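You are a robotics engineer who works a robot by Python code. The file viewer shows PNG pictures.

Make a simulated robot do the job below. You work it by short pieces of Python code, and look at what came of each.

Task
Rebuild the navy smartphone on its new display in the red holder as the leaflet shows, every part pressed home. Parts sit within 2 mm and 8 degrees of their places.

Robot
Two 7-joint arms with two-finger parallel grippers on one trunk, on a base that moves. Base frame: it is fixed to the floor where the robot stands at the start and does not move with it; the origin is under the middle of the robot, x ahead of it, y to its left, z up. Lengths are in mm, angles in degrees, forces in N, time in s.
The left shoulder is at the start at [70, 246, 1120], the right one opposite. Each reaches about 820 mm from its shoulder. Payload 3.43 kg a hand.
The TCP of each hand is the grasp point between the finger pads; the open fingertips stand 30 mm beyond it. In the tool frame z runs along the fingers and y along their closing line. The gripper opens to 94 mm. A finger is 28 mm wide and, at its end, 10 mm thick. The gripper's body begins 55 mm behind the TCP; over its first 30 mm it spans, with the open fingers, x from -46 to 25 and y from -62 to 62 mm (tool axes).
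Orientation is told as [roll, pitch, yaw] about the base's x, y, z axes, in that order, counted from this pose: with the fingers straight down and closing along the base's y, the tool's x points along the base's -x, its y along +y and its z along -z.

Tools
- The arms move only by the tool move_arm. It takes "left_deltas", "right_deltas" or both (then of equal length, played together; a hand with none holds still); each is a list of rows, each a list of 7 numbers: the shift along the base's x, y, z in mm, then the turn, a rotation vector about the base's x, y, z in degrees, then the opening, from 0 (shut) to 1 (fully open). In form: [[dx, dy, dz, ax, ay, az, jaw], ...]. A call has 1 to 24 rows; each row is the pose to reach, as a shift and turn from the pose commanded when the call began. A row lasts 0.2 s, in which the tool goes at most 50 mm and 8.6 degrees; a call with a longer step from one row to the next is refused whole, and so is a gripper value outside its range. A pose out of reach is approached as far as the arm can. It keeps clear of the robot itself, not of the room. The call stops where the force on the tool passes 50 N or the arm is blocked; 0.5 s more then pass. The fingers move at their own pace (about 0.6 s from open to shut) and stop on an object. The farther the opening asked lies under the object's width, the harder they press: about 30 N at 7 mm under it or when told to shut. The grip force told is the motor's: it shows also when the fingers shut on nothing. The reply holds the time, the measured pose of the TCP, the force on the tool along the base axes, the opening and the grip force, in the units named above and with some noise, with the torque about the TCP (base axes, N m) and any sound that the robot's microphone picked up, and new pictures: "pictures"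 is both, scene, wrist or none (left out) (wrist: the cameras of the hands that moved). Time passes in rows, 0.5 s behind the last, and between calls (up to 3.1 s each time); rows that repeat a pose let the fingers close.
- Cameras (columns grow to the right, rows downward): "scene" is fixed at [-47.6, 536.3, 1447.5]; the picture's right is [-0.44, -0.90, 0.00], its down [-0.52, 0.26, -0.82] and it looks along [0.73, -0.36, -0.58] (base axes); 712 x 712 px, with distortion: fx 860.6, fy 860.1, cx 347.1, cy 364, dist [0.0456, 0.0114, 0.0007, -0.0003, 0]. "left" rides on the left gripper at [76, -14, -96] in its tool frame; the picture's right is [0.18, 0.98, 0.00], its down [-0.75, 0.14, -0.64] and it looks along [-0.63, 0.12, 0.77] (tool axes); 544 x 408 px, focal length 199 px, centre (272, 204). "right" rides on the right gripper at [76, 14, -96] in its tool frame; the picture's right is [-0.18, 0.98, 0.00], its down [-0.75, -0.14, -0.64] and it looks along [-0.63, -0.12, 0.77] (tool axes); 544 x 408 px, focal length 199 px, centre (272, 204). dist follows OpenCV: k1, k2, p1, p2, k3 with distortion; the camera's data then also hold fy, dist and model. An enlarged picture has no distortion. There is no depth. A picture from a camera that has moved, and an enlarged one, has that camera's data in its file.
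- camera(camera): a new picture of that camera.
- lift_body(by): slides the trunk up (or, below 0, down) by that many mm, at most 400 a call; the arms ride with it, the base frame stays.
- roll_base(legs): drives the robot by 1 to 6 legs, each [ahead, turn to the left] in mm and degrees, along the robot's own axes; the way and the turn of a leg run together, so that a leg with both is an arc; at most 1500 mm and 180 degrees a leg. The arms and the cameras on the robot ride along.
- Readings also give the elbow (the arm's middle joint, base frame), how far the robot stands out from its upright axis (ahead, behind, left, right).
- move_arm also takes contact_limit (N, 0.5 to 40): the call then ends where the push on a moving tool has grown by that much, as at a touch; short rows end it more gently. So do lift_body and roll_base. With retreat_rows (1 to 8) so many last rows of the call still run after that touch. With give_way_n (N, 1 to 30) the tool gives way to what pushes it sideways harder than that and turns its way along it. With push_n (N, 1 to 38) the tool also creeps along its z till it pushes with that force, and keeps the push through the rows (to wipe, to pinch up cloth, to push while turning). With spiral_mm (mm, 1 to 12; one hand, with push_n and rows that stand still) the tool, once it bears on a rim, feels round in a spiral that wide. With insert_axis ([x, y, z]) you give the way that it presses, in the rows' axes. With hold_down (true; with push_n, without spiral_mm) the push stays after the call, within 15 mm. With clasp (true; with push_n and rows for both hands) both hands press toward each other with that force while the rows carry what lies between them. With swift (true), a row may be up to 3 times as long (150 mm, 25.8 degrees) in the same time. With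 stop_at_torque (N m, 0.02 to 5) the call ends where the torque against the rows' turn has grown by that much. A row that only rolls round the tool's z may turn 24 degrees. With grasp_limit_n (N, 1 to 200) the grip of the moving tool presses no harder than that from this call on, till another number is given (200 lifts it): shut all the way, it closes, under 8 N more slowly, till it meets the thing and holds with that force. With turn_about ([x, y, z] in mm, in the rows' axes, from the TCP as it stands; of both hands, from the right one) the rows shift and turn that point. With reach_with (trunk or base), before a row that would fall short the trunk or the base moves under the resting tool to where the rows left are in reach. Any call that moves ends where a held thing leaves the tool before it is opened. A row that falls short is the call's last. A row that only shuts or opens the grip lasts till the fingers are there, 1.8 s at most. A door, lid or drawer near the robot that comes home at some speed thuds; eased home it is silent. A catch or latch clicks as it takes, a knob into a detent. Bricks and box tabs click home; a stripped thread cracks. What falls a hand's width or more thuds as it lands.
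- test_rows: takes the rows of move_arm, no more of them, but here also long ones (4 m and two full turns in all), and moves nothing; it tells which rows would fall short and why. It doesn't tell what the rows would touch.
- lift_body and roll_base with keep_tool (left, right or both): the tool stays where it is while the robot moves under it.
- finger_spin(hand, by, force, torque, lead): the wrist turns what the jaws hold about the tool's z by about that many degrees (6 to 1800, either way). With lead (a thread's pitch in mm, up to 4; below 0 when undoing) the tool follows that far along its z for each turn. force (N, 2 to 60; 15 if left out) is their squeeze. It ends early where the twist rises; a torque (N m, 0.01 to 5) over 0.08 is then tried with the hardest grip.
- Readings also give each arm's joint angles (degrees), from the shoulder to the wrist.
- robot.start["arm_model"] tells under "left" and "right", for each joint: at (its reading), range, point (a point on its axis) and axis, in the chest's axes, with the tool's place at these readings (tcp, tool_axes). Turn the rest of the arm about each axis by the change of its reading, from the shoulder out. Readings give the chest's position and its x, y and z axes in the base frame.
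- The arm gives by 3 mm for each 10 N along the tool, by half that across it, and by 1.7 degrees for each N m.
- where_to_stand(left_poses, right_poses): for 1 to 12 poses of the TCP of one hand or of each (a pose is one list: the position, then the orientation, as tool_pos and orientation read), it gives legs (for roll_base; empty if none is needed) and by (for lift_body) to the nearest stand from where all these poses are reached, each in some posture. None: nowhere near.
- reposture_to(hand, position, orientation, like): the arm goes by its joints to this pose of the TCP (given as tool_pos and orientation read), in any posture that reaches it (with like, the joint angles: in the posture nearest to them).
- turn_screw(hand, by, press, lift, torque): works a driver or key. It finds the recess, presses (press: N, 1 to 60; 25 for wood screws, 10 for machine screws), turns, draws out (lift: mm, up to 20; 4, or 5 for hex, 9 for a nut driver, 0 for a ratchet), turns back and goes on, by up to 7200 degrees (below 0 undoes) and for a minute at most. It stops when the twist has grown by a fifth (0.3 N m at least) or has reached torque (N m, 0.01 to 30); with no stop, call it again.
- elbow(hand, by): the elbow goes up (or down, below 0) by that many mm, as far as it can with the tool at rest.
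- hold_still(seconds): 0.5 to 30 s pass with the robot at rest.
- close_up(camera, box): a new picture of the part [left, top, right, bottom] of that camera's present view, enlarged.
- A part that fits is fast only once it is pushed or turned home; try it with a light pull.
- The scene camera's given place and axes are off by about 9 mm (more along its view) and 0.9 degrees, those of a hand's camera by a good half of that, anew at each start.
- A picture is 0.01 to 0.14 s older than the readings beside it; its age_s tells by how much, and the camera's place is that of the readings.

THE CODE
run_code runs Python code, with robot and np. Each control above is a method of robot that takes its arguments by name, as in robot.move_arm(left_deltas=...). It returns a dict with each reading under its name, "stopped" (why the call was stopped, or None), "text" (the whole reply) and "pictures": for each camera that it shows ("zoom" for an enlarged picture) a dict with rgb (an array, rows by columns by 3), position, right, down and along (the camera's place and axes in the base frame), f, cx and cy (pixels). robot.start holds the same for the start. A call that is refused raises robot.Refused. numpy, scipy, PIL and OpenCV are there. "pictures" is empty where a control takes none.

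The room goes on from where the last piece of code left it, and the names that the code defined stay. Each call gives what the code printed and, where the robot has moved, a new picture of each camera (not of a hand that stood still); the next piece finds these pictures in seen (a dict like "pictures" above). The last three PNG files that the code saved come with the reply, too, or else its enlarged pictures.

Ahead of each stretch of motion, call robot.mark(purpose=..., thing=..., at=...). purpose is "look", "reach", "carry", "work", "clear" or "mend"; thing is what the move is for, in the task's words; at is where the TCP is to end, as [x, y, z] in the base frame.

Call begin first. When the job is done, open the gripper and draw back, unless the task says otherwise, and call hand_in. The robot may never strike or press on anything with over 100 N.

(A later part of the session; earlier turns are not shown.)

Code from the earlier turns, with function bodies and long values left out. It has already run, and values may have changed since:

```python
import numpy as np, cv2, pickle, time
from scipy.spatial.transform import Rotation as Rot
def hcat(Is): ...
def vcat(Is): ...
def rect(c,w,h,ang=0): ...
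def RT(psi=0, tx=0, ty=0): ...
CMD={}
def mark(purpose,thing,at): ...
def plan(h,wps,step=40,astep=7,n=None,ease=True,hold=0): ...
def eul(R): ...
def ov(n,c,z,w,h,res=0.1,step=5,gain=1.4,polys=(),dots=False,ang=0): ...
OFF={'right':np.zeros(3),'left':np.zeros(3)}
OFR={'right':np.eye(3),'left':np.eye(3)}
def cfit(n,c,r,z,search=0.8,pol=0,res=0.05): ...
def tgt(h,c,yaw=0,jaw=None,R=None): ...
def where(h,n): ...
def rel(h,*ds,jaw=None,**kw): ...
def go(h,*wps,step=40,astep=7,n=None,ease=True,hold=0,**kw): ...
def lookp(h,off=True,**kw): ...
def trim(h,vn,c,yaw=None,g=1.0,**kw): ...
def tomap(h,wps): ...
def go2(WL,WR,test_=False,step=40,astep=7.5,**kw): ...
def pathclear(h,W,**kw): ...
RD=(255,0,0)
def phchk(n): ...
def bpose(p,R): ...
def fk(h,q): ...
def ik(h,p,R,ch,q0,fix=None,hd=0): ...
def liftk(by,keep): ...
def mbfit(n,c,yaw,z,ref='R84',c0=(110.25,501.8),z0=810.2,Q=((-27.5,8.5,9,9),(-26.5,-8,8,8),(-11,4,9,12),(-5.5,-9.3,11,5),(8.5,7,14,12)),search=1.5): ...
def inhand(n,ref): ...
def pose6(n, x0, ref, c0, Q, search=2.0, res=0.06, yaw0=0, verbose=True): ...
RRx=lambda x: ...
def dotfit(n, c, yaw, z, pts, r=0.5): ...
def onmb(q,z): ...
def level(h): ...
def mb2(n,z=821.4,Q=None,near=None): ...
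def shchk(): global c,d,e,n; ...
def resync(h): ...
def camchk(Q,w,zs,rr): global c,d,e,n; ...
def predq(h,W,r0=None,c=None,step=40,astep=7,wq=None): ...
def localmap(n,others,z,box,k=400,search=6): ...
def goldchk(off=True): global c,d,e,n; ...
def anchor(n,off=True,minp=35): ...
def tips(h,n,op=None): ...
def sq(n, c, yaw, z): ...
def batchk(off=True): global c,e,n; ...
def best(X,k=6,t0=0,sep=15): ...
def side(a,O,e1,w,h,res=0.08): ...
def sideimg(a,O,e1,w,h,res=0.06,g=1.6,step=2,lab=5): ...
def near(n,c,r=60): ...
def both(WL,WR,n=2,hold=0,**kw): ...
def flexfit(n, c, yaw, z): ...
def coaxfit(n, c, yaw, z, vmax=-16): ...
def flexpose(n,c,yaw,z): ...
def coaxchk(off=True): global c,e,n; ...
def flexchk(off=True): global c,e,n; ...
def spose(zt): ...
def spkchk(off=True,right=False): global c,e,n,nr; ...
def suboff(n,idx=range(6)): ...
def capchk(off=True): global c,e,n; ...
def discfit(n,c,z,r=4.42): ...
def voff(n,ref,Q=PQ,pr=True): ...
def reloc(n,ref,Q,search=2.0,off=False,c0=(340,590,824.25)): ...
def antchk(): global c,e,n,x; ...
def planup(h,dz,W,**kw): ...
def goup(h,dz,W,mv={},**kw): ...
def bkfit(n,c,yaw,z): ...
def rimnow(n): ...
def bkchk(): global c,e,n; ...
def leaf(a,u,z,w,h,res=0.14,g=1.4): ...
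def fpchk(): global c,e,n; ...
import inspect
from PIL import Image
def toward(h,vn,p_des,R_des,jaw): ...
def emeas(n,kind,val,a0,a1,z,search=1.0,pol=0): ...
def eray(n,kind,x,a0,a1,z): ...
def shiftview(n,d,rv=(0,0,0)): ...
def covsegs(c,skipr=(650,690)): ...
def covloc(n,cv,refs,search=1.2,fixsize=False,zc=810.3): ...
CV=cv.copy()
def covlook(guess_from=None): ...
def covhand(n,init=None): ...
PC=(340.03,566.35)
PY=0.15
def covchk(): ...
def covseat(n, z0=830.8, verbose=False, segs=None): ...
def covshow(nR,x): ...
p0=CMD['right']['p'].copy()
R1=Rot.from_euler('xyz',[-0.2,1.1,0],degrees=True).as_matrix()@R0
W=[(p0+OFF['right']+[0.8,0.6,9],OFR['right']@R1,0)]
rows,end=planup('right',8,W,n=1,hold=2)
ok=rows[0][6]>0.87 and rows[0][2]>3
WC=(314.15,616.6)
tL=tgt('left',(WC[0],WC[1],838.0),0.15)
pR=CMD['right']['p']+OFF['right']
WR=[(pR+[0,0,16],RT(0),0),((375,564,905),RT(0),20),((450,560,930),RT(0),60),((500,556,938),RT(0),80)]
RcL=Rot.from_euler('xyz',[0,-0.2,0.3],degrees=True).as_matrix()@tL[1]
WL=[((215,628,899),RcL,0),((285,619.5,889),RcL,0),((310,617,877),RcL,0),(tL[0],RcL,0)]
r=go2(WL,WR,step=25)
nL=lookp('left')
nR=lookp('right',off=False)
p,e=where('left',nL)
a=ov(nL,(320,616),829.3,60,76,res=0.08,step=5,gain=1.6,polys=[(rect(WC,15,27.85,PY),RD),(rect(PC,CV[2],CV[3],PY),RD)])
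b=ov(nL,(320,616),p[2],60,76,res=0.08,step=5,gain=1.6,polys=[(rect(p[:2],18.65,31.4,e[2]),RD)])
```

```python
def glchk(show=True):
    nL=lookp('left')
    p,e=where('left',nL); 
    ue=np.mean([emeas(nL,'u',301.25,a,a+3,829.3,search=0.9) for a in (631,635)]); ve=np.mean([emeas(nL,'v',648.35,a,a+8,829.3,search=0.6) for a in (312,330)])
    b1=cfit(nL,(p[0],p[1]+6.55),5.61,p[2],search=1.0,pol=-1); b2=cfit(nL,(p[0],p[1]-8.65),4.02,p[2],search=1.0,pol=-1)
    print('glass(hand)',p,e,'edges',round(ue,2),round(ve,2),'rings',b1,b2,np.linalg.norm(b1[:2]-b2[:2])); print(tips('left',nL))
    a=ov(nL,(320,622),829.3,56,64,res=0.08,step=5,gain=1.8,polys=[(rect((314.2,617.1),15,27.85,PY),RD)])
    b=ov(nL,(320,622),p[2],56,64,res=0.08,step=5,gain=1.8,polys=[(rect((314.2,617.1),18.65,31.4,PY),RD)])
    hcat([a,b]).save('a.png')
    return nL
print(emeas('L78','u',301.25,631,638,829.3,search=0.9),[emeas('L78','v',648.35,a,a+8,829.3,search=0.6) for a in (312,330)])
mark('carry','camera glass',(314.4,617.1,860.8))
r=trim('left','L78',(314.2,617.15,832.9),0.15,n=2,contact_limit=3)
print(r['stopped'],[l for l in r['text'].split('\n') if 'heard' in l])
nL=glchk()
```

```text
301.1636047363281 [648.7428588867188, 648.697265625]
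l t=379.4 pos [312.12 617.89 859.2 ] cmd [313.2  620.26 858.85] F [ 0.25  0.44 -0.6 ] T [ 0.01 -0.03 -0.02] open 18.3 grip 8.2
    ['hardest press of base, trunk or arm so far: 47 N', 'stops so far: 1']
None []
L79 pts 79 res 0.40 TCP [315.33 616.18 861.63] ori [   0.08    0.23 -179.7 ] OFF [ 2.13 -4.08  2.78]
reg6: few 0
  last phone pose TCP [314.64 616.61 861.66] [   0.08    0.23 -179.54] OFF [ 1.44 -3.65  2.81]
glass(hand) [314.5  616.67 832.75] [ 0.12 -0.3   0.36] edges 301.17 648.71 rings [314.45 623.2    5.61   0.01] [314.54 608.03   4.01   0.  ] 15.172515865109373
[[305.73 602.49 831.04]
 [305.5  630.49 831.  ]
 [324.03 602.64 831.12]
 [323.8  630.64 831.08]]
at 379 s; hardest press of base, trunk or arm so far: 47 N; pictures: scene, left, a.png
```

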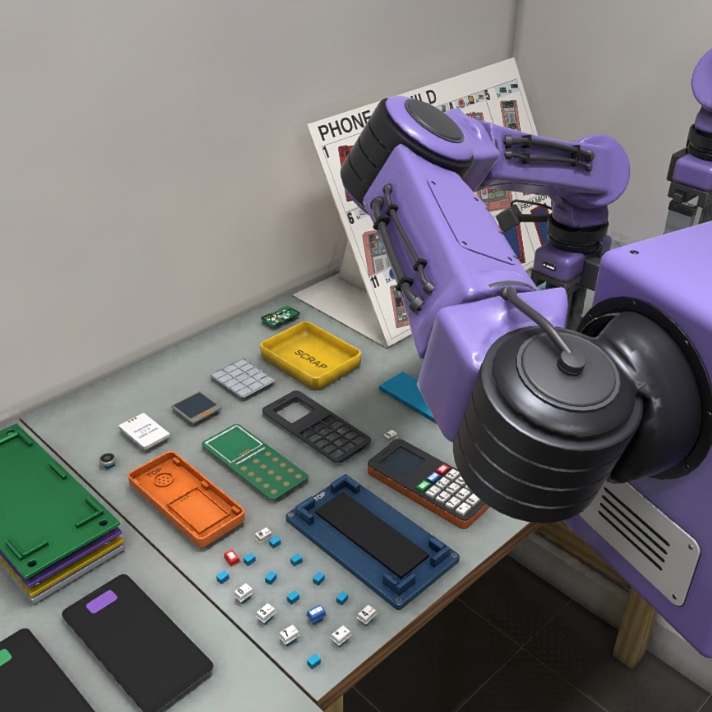

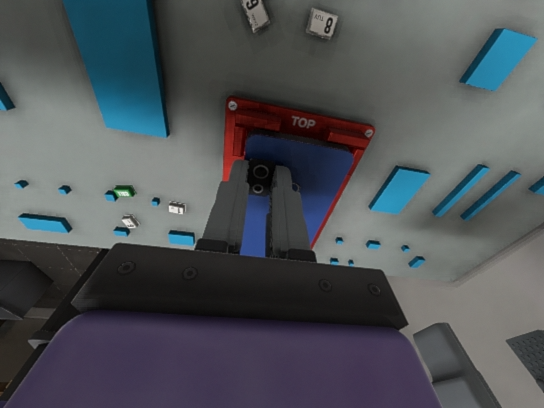

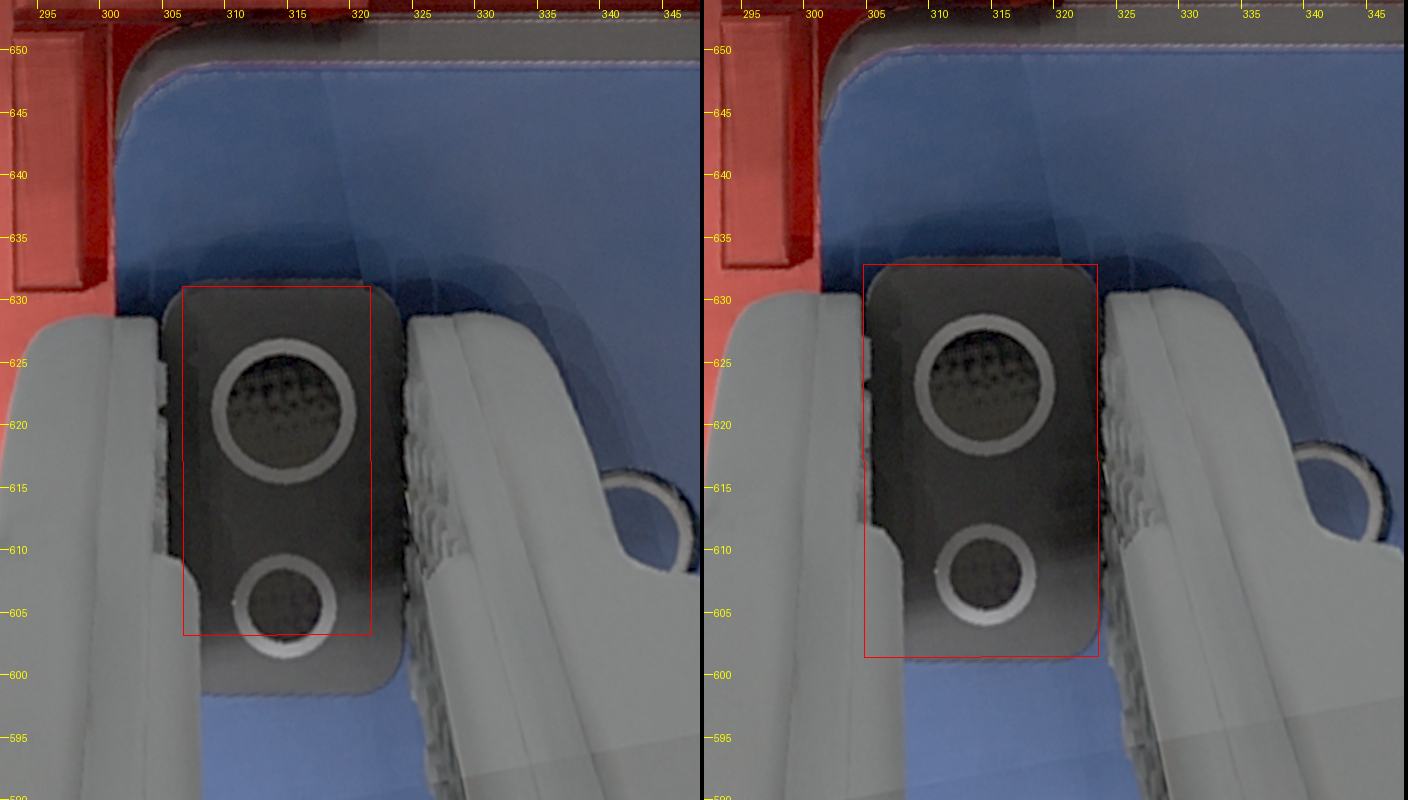

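```python
mark('clear','camera glass',tuple(CMD['left']['p']+OFF['left']))
r=go('left',(CMD['left']['p'],CMD['left']['R'],24),n=1,hold=1,grasp_limit_n=200)
print([l for l in r['text'].split('\n') if 'heard' in l])
nL=glchk()
nR=lookp('right',off=False)
ov(nR,(320,610),831.6,60,50,res=0.08,step=5,gain=1.8,polys=[(rect((314.2,617.1),18.65,31.4,PY),RD)]).save('b.png')
```

```text
l t=380.2 pos [312.03 616.34 859.6 ] cmd [313.2  620.26 858.85] F [-0.54 -0.04  0.6 ] T [-0.03 -0.03  0.01] open 24.2 grip 0.1
    ['hardest press of base, trunk or arm so far: 47 N', 'stops so far: 1']
[]
L80 pts 74 res 0.47 TCP [314.84 615.5  861.41] ori [   0.1     0.22 -179.21] OFF [ 1.64 -4.76  2.56]
reg6: few 0
  last phone pose TCP [314.16 615.93 861.44] [   0.1     0.22 -179.05] OFF [ 0.95 -4.33  2.59]
glass(hand) [314.01 615.98 832.52] [ 0.1  -0.29  0.86] edges 301.16 648.7 rings [314.18 623.57   5.61   0.02] [314.29 608.4    4.01   0.02] 15.169438404267726
[[302.41 601.68 830.81]
 [301.94 629.67 830.76]
 [326.61 602.08 830.91]
 [326.14 630.07 830.86]]
R189 pts 18 res 0.23 TCP [500.02 556.2  938.33] ori [ 0.2  -0.57 -0.26] OFF [ 2.02 -2.8   3.53]
reg6: few 0
  last phone pose TCP [499.5  557.15 938.36] [ 0.2  -0.57 -0.1 ] OFF [ 1.5  -1.85  3.56]
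at 380 s; hardest press of base, trunk or arm so far: 47 N; pictures: scene, left, a.png, b.png
```

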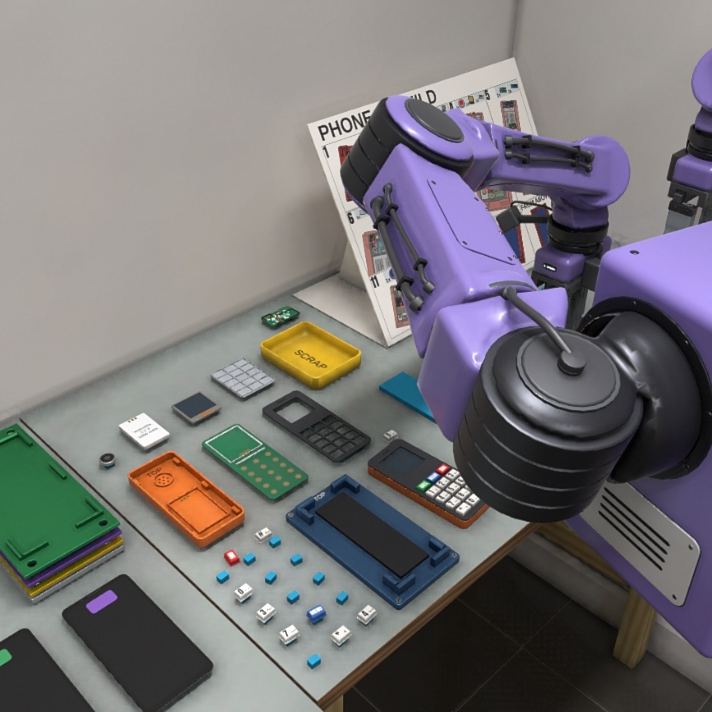

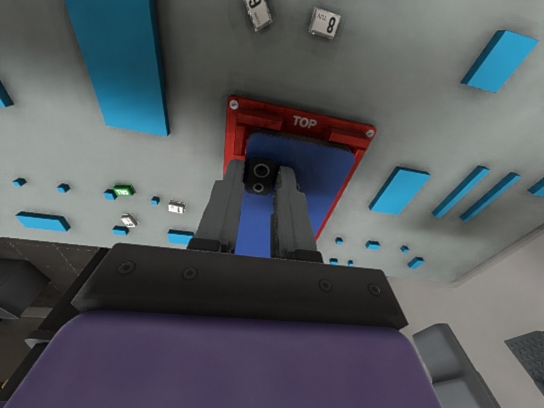

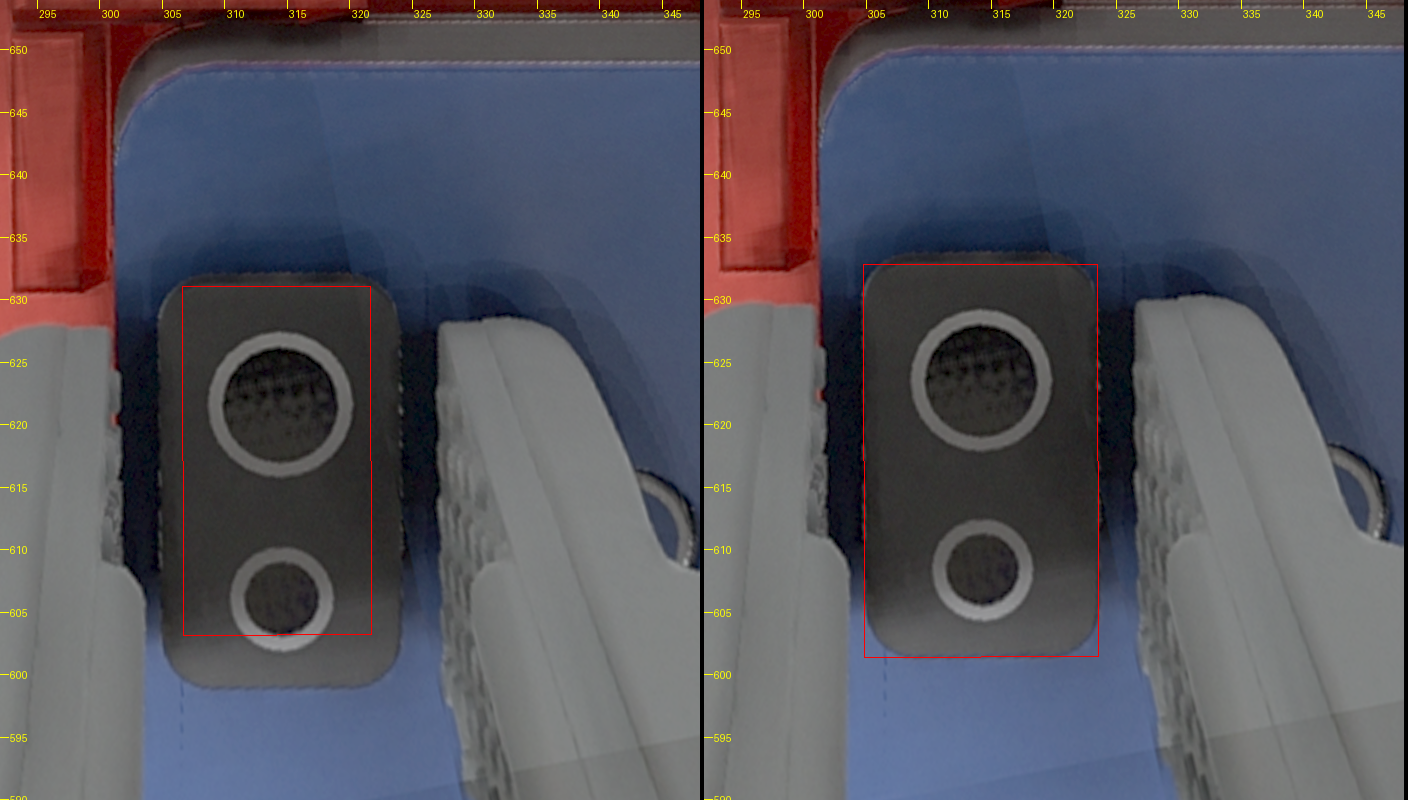

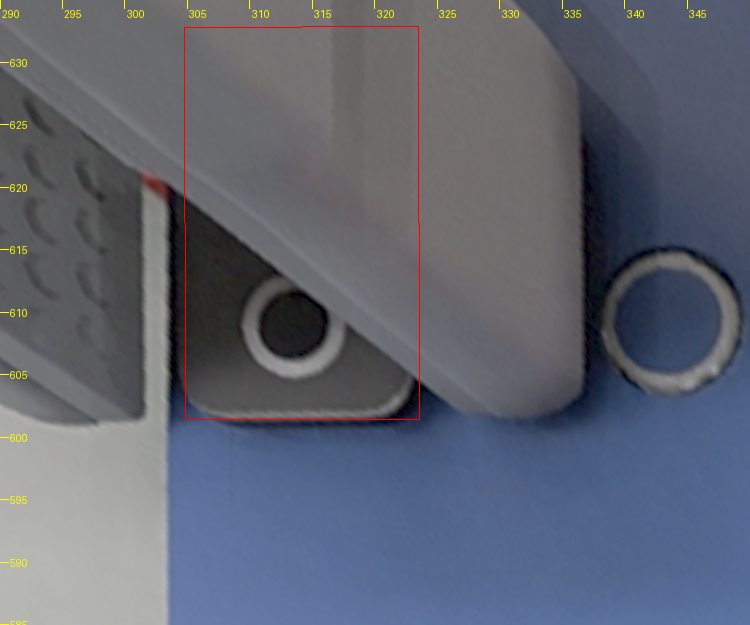

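```python
mark('work','camera glass',(314.3,617.0,862))
p0=CMD['left']['p'].copy(); R0=CMD['left']['R'].copy()
W=[(p0+OFF['left']+[0.1,0.6,6.5],OFR['left']@R0,0)]
rows,end=planup('left',6,W,n=1,hold=1); print(np.round(rows,2))
r=goup('left',6,W,n=1,hold=1)
r=rel('left',(0,0,-13),n=5,contact_limit=15)
print(r['stopped'],[l for l in r['text'].split('\n') if 'heard' in l])
nL=lookp('left'); print(tips('left',nL))
nR=lookp('right',off=False)
a=ov(nL,(320,622),831.3,56,64,res=0.08,step=5,gain=1.8,polys=[(rect((314.2,617.1),18.65,31.4,PY),RD)])
b=ov(nR,(320,610),831.6,60,50,res=0.08,step=5,gain=1.8,polys=[(rect((314.2,617.1),18.65,31.4,PY),RD)])
hcat([a,b]).save('a.png')
```

```text
[[ 0.    0.    6.    0.    0.    0.    0.26]
 [ 0.6   0.09  6.5   0.   -0.   -0.    0.  ]
 [ 0.6   0.09  6.5   0.   -0.   -0.    0.  ]]
l t=381.5 pos [312.35 616.66 865.1 ] cmd [313.3  620.86 865.35] F [-0.63  0.31  1.  ] T [ 0.01 -0.03 -0.02] open 0.2 grip 20.7
    ['hardest press of base, trunk or arm so far: 47 N', 'stops so far: 1']
l t=382.8 pos [310.6  617.12 858.8 ] cmd [313.3  620.86 852.35] F [-1.9  0.3 12. ] T [0.02 0.04 0.02] open 0.2 grip 20.8
    ['heard: snap', 'hardest press of base, trunk or arm so far: 47 N', 'stops so far: 1']
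None ['heard: snap']
L81 pts 74 res 0.48 TCP [314.77 616.62 861.35] ori [  -0.02    0.34 -179.33] OFF [ 1.47 -4.24  9.  ]
reg6: few 0
  last phone pose TCP [314.08 617.05 861.38] [  -0.02    0.34 -179.17] OFF [ 0.77 -3.81  9.03]
[[314.36 603.06 830.78]
 [313.95 631.06 830.78]
 [314.56 603.06 830.78]
 [314.15 631.06 830.79]]
R190 pts 17 res 0.17 TCP [499.4  555.32 938.78] ori [ 0.32 -0.6  -0.24] OFF [ 1.4  -3.68  3.98]
reg6: few 0
  last phone pose TCP [498.88 556.26 938.81] [ 0.32 -0.6  -0.08] OFF [ 0.88 -2.74  4.01]
at 383 s; hardest press of base, trunk or arm so far: 47 N; pictures: scene, left, a.png
```

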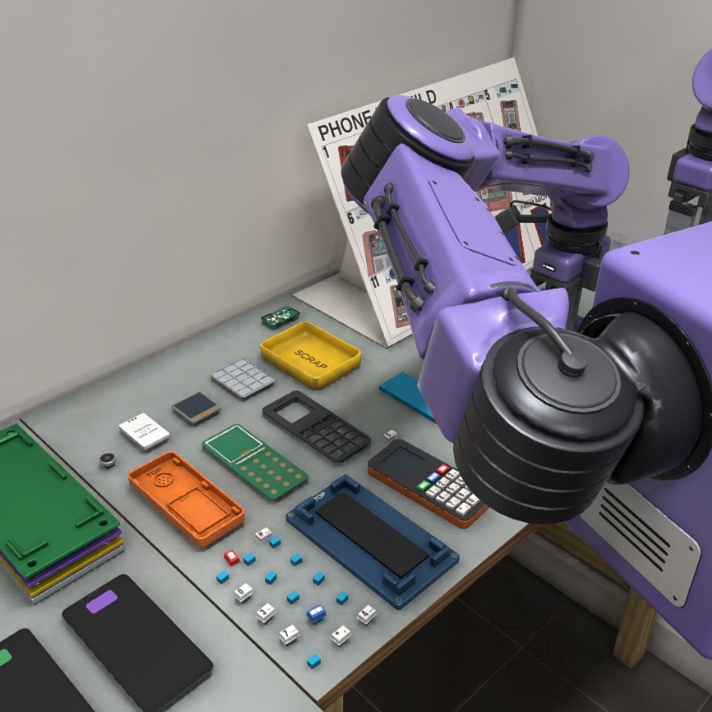

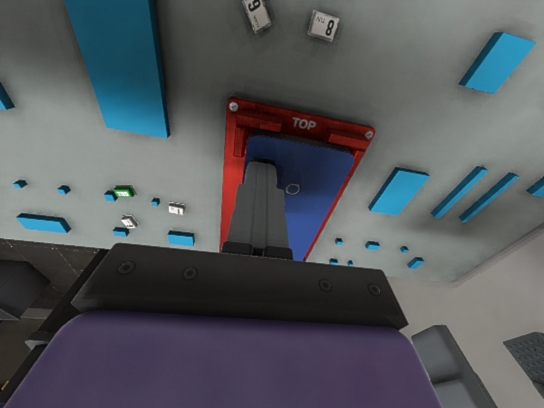

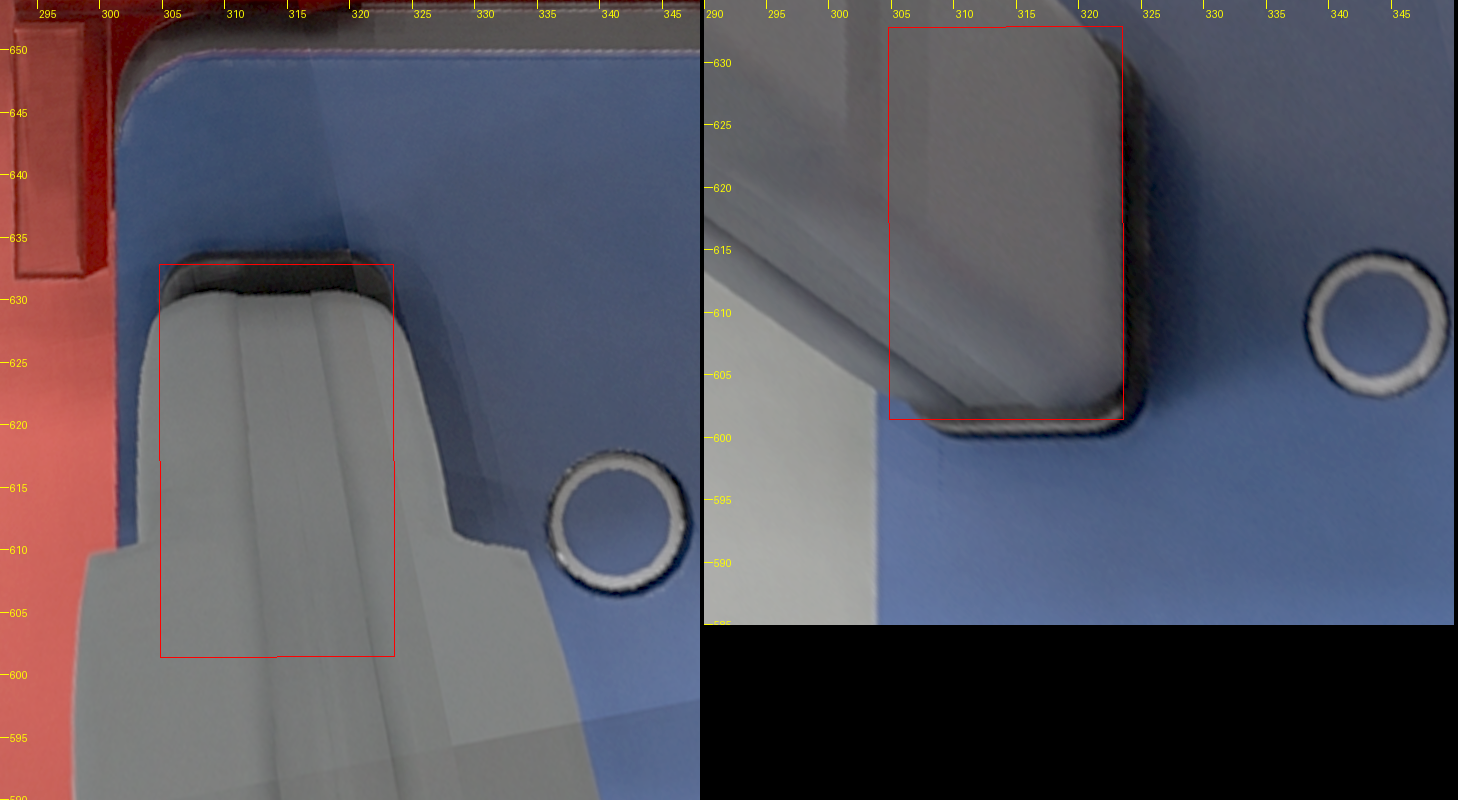

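```python
OFF['left']=np.array([1.2,-3.9,3.5])
W=[((290,616,905),RT(-180),30),((235,614,935),RT(-180),70),((200,612,942),RT(-180),80)]
mark('clear','camera glass',(200,612,942))
r=goup('left',17,W,step=30)
print(r['stopped'],[l for l in r['text'].split('\n') if 'heard' in l])
nL=lookp('left',off=False); nR=lookp('right',off=False)
a=ov(nL,(340,566),829.3,110,190,res=0.16,step=10,gain=1.6,polys=[(rect(PC,CV[2],CV[3],PY),RD)])
b=ov(nR,(340,566),829.3,110,190,res=0.16,step=10,gain=1.5,polys=[(rect(PC,CV[2],CV[3],PY),RD)])
hcat([a,b]).save('a.png')
s1=sideimg(nL,np.array([301.,566,825]),np.array([0,-1.,0]),180,30,res=0.13,step=5,lab=10)
s2=sideimg(nR,np.array([379.,566,825]),np.array([0,1.,0]),180,30,res=0.13,step=5,lab=10)
vcat([s1,s2]).save('b.png')
```

```text
l t=384.8 pos [198.66 611.75 938.7 ] cmd [198.8 615.9 938.5] F [ 0.26 -0.5   1.3 ] T [ 0.04  0.02 -0.05] open 80.5 grip 0.0
    ['hardest press of base, trunk or arm so far: 47 N', 'stops so far: 1']
None []
L82 pts 154 res 0.23 TCP [201.77 610.69 941.17] ori [  0.11  -0.35 179.88] OFF [ 2.97 -5.21  2.67]
reg6: few 0
  last phone pose TCP [201.09 610.8  941.2 ] [   0.11   -0.35 -179.96] OFF [ 2.29 -5.1   2.7 ]
R191 pts 33 res 0.15 TCP [500.25 555.88 937.2 ] ori [ 0.27 -0.37 -0.37] OFF [ 2.25 -3.12  2.4 ]
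reg6: few 0
  last phone pose TCP [499.73 556.83 937.23] [ 0.27 -0.37 -0.21] OFF [ 1.73 -2.17  2.43]
at 385 s; hardest press of base, trunk or arm so far: 47 N; pictures: scene, left, a.png, b.png
```

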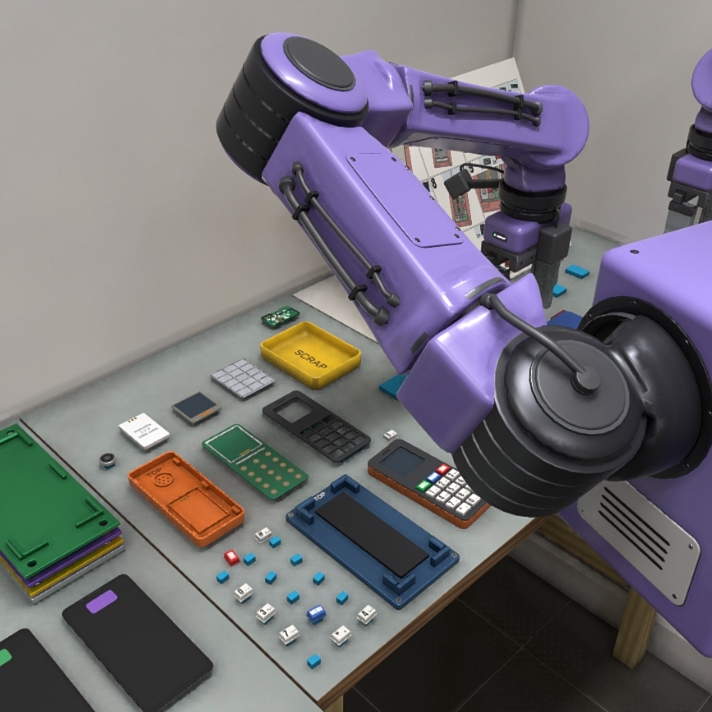

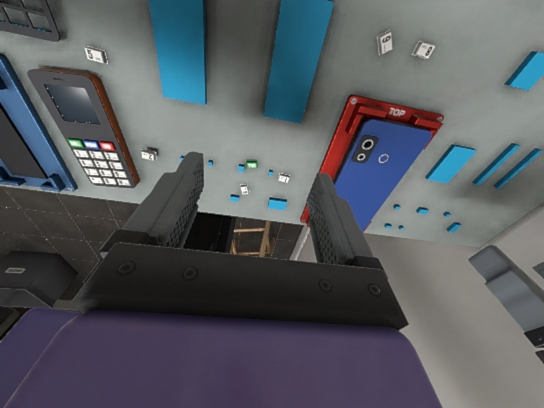

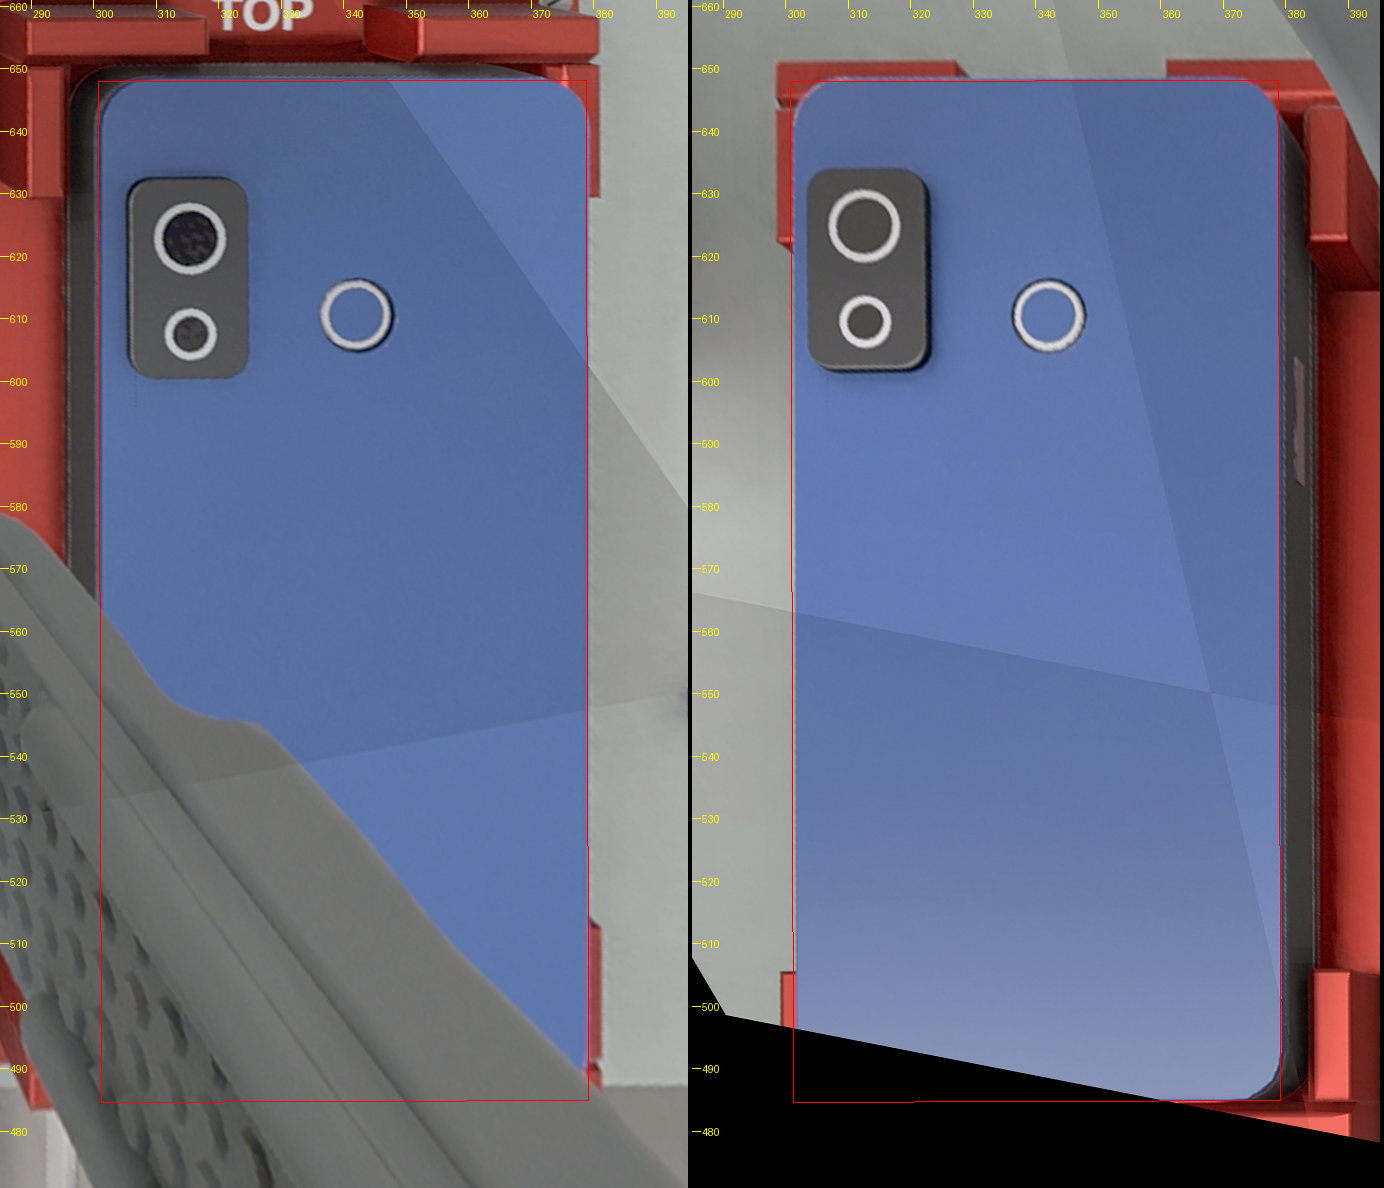

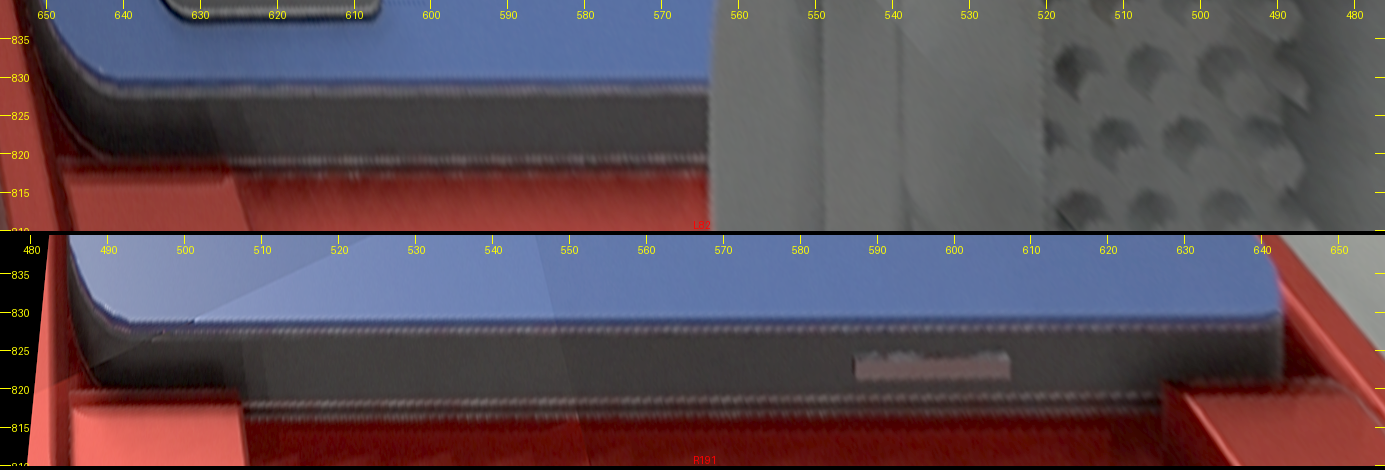

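```python
for z in (831.0,831.4,832.5):
    print(z,[cfit(n,c,r_,z,search=1.6,pol=-1)[:3] for n in ('L82','R191') for c,r_ in (((314.3,623.6),5.61),((314.3,608.4),4.02))])
print([cfit(n,(342,610.6),5.4,829.3,search=0.6,pol=-1)[:3] for n in ('L82','R191')])
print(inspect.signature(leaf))
z=robot.camera(camera='right'); a=Image.fromarray(z['pictures']['right']['rgb']).rotate(180).resize((1088,816),Image.LANCZOS); a.save('a.png')
z=robot.close_up(camera='scene',box=[0,250,620,712]); Image.fromarray(z['pictures']['zoom']['rgb']).save('b.png')
print(z['text'][:600])
```

```text
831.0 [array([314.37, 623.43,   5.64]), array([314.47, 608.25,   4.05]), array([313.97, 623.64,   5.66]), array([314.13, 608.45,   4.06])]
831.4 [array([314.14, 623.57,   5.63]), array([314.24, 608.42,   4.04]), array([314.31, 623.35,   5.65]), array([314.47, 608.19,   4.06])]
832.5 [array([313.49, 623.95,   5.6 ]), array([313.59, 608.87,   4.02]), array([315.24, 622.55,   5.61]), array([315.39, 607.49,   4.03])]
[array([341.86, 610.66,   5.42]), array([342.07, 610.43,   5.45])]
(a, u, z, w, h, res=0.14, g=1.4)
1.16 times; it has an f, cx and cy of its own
at 385 s; hardest press of base, trunk or arm so far: 47 N; pictures: a.png, b.png
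```

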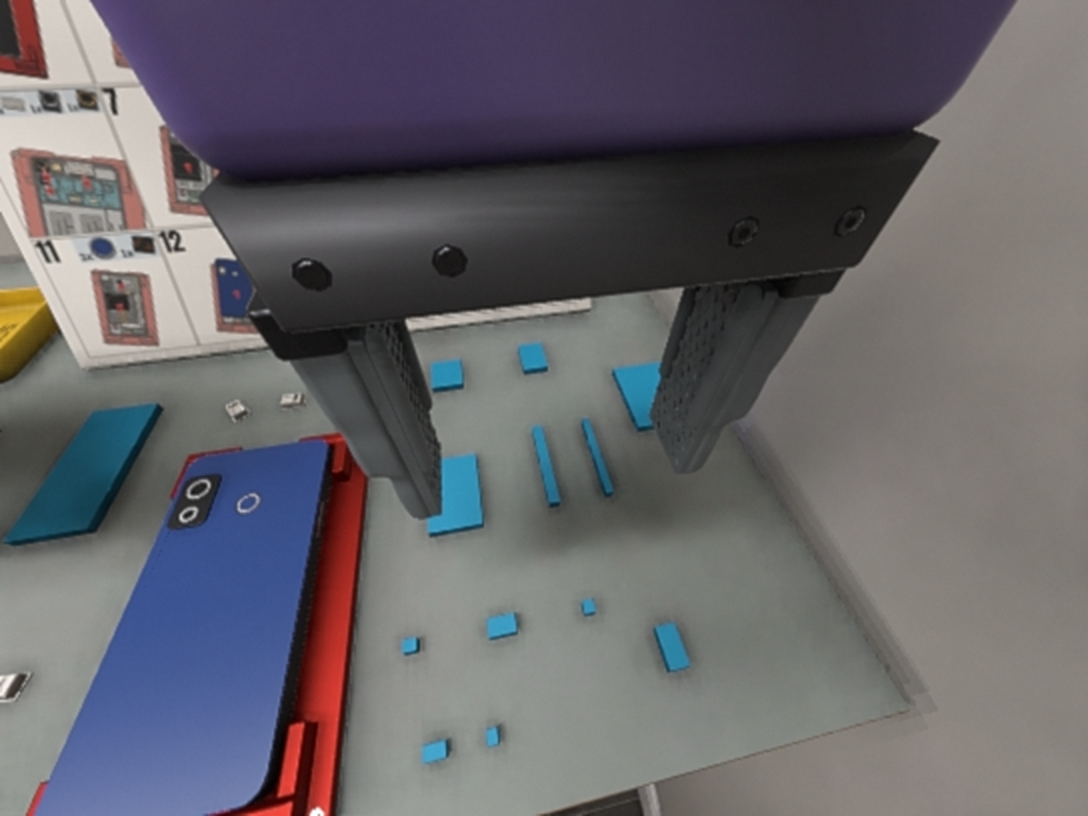

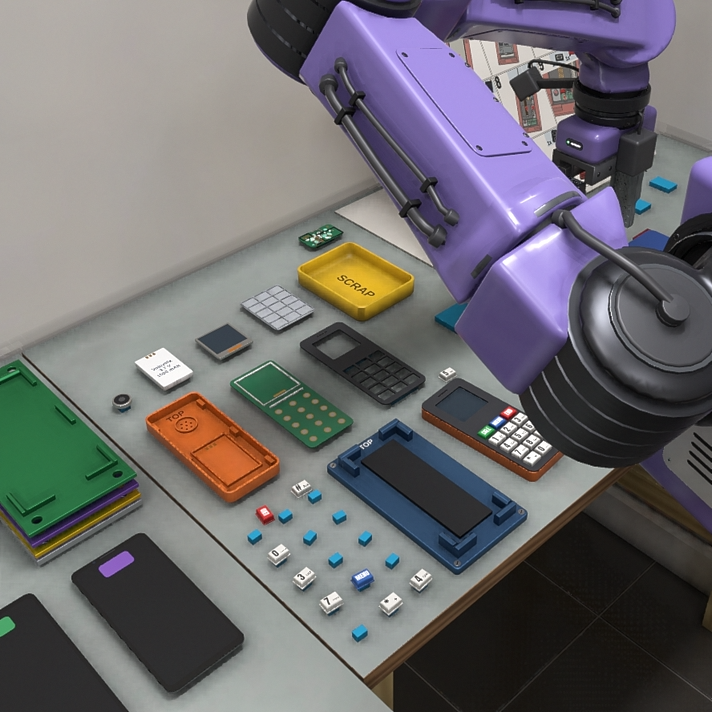

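Request:
hand_in()

```text
Handed in.
```

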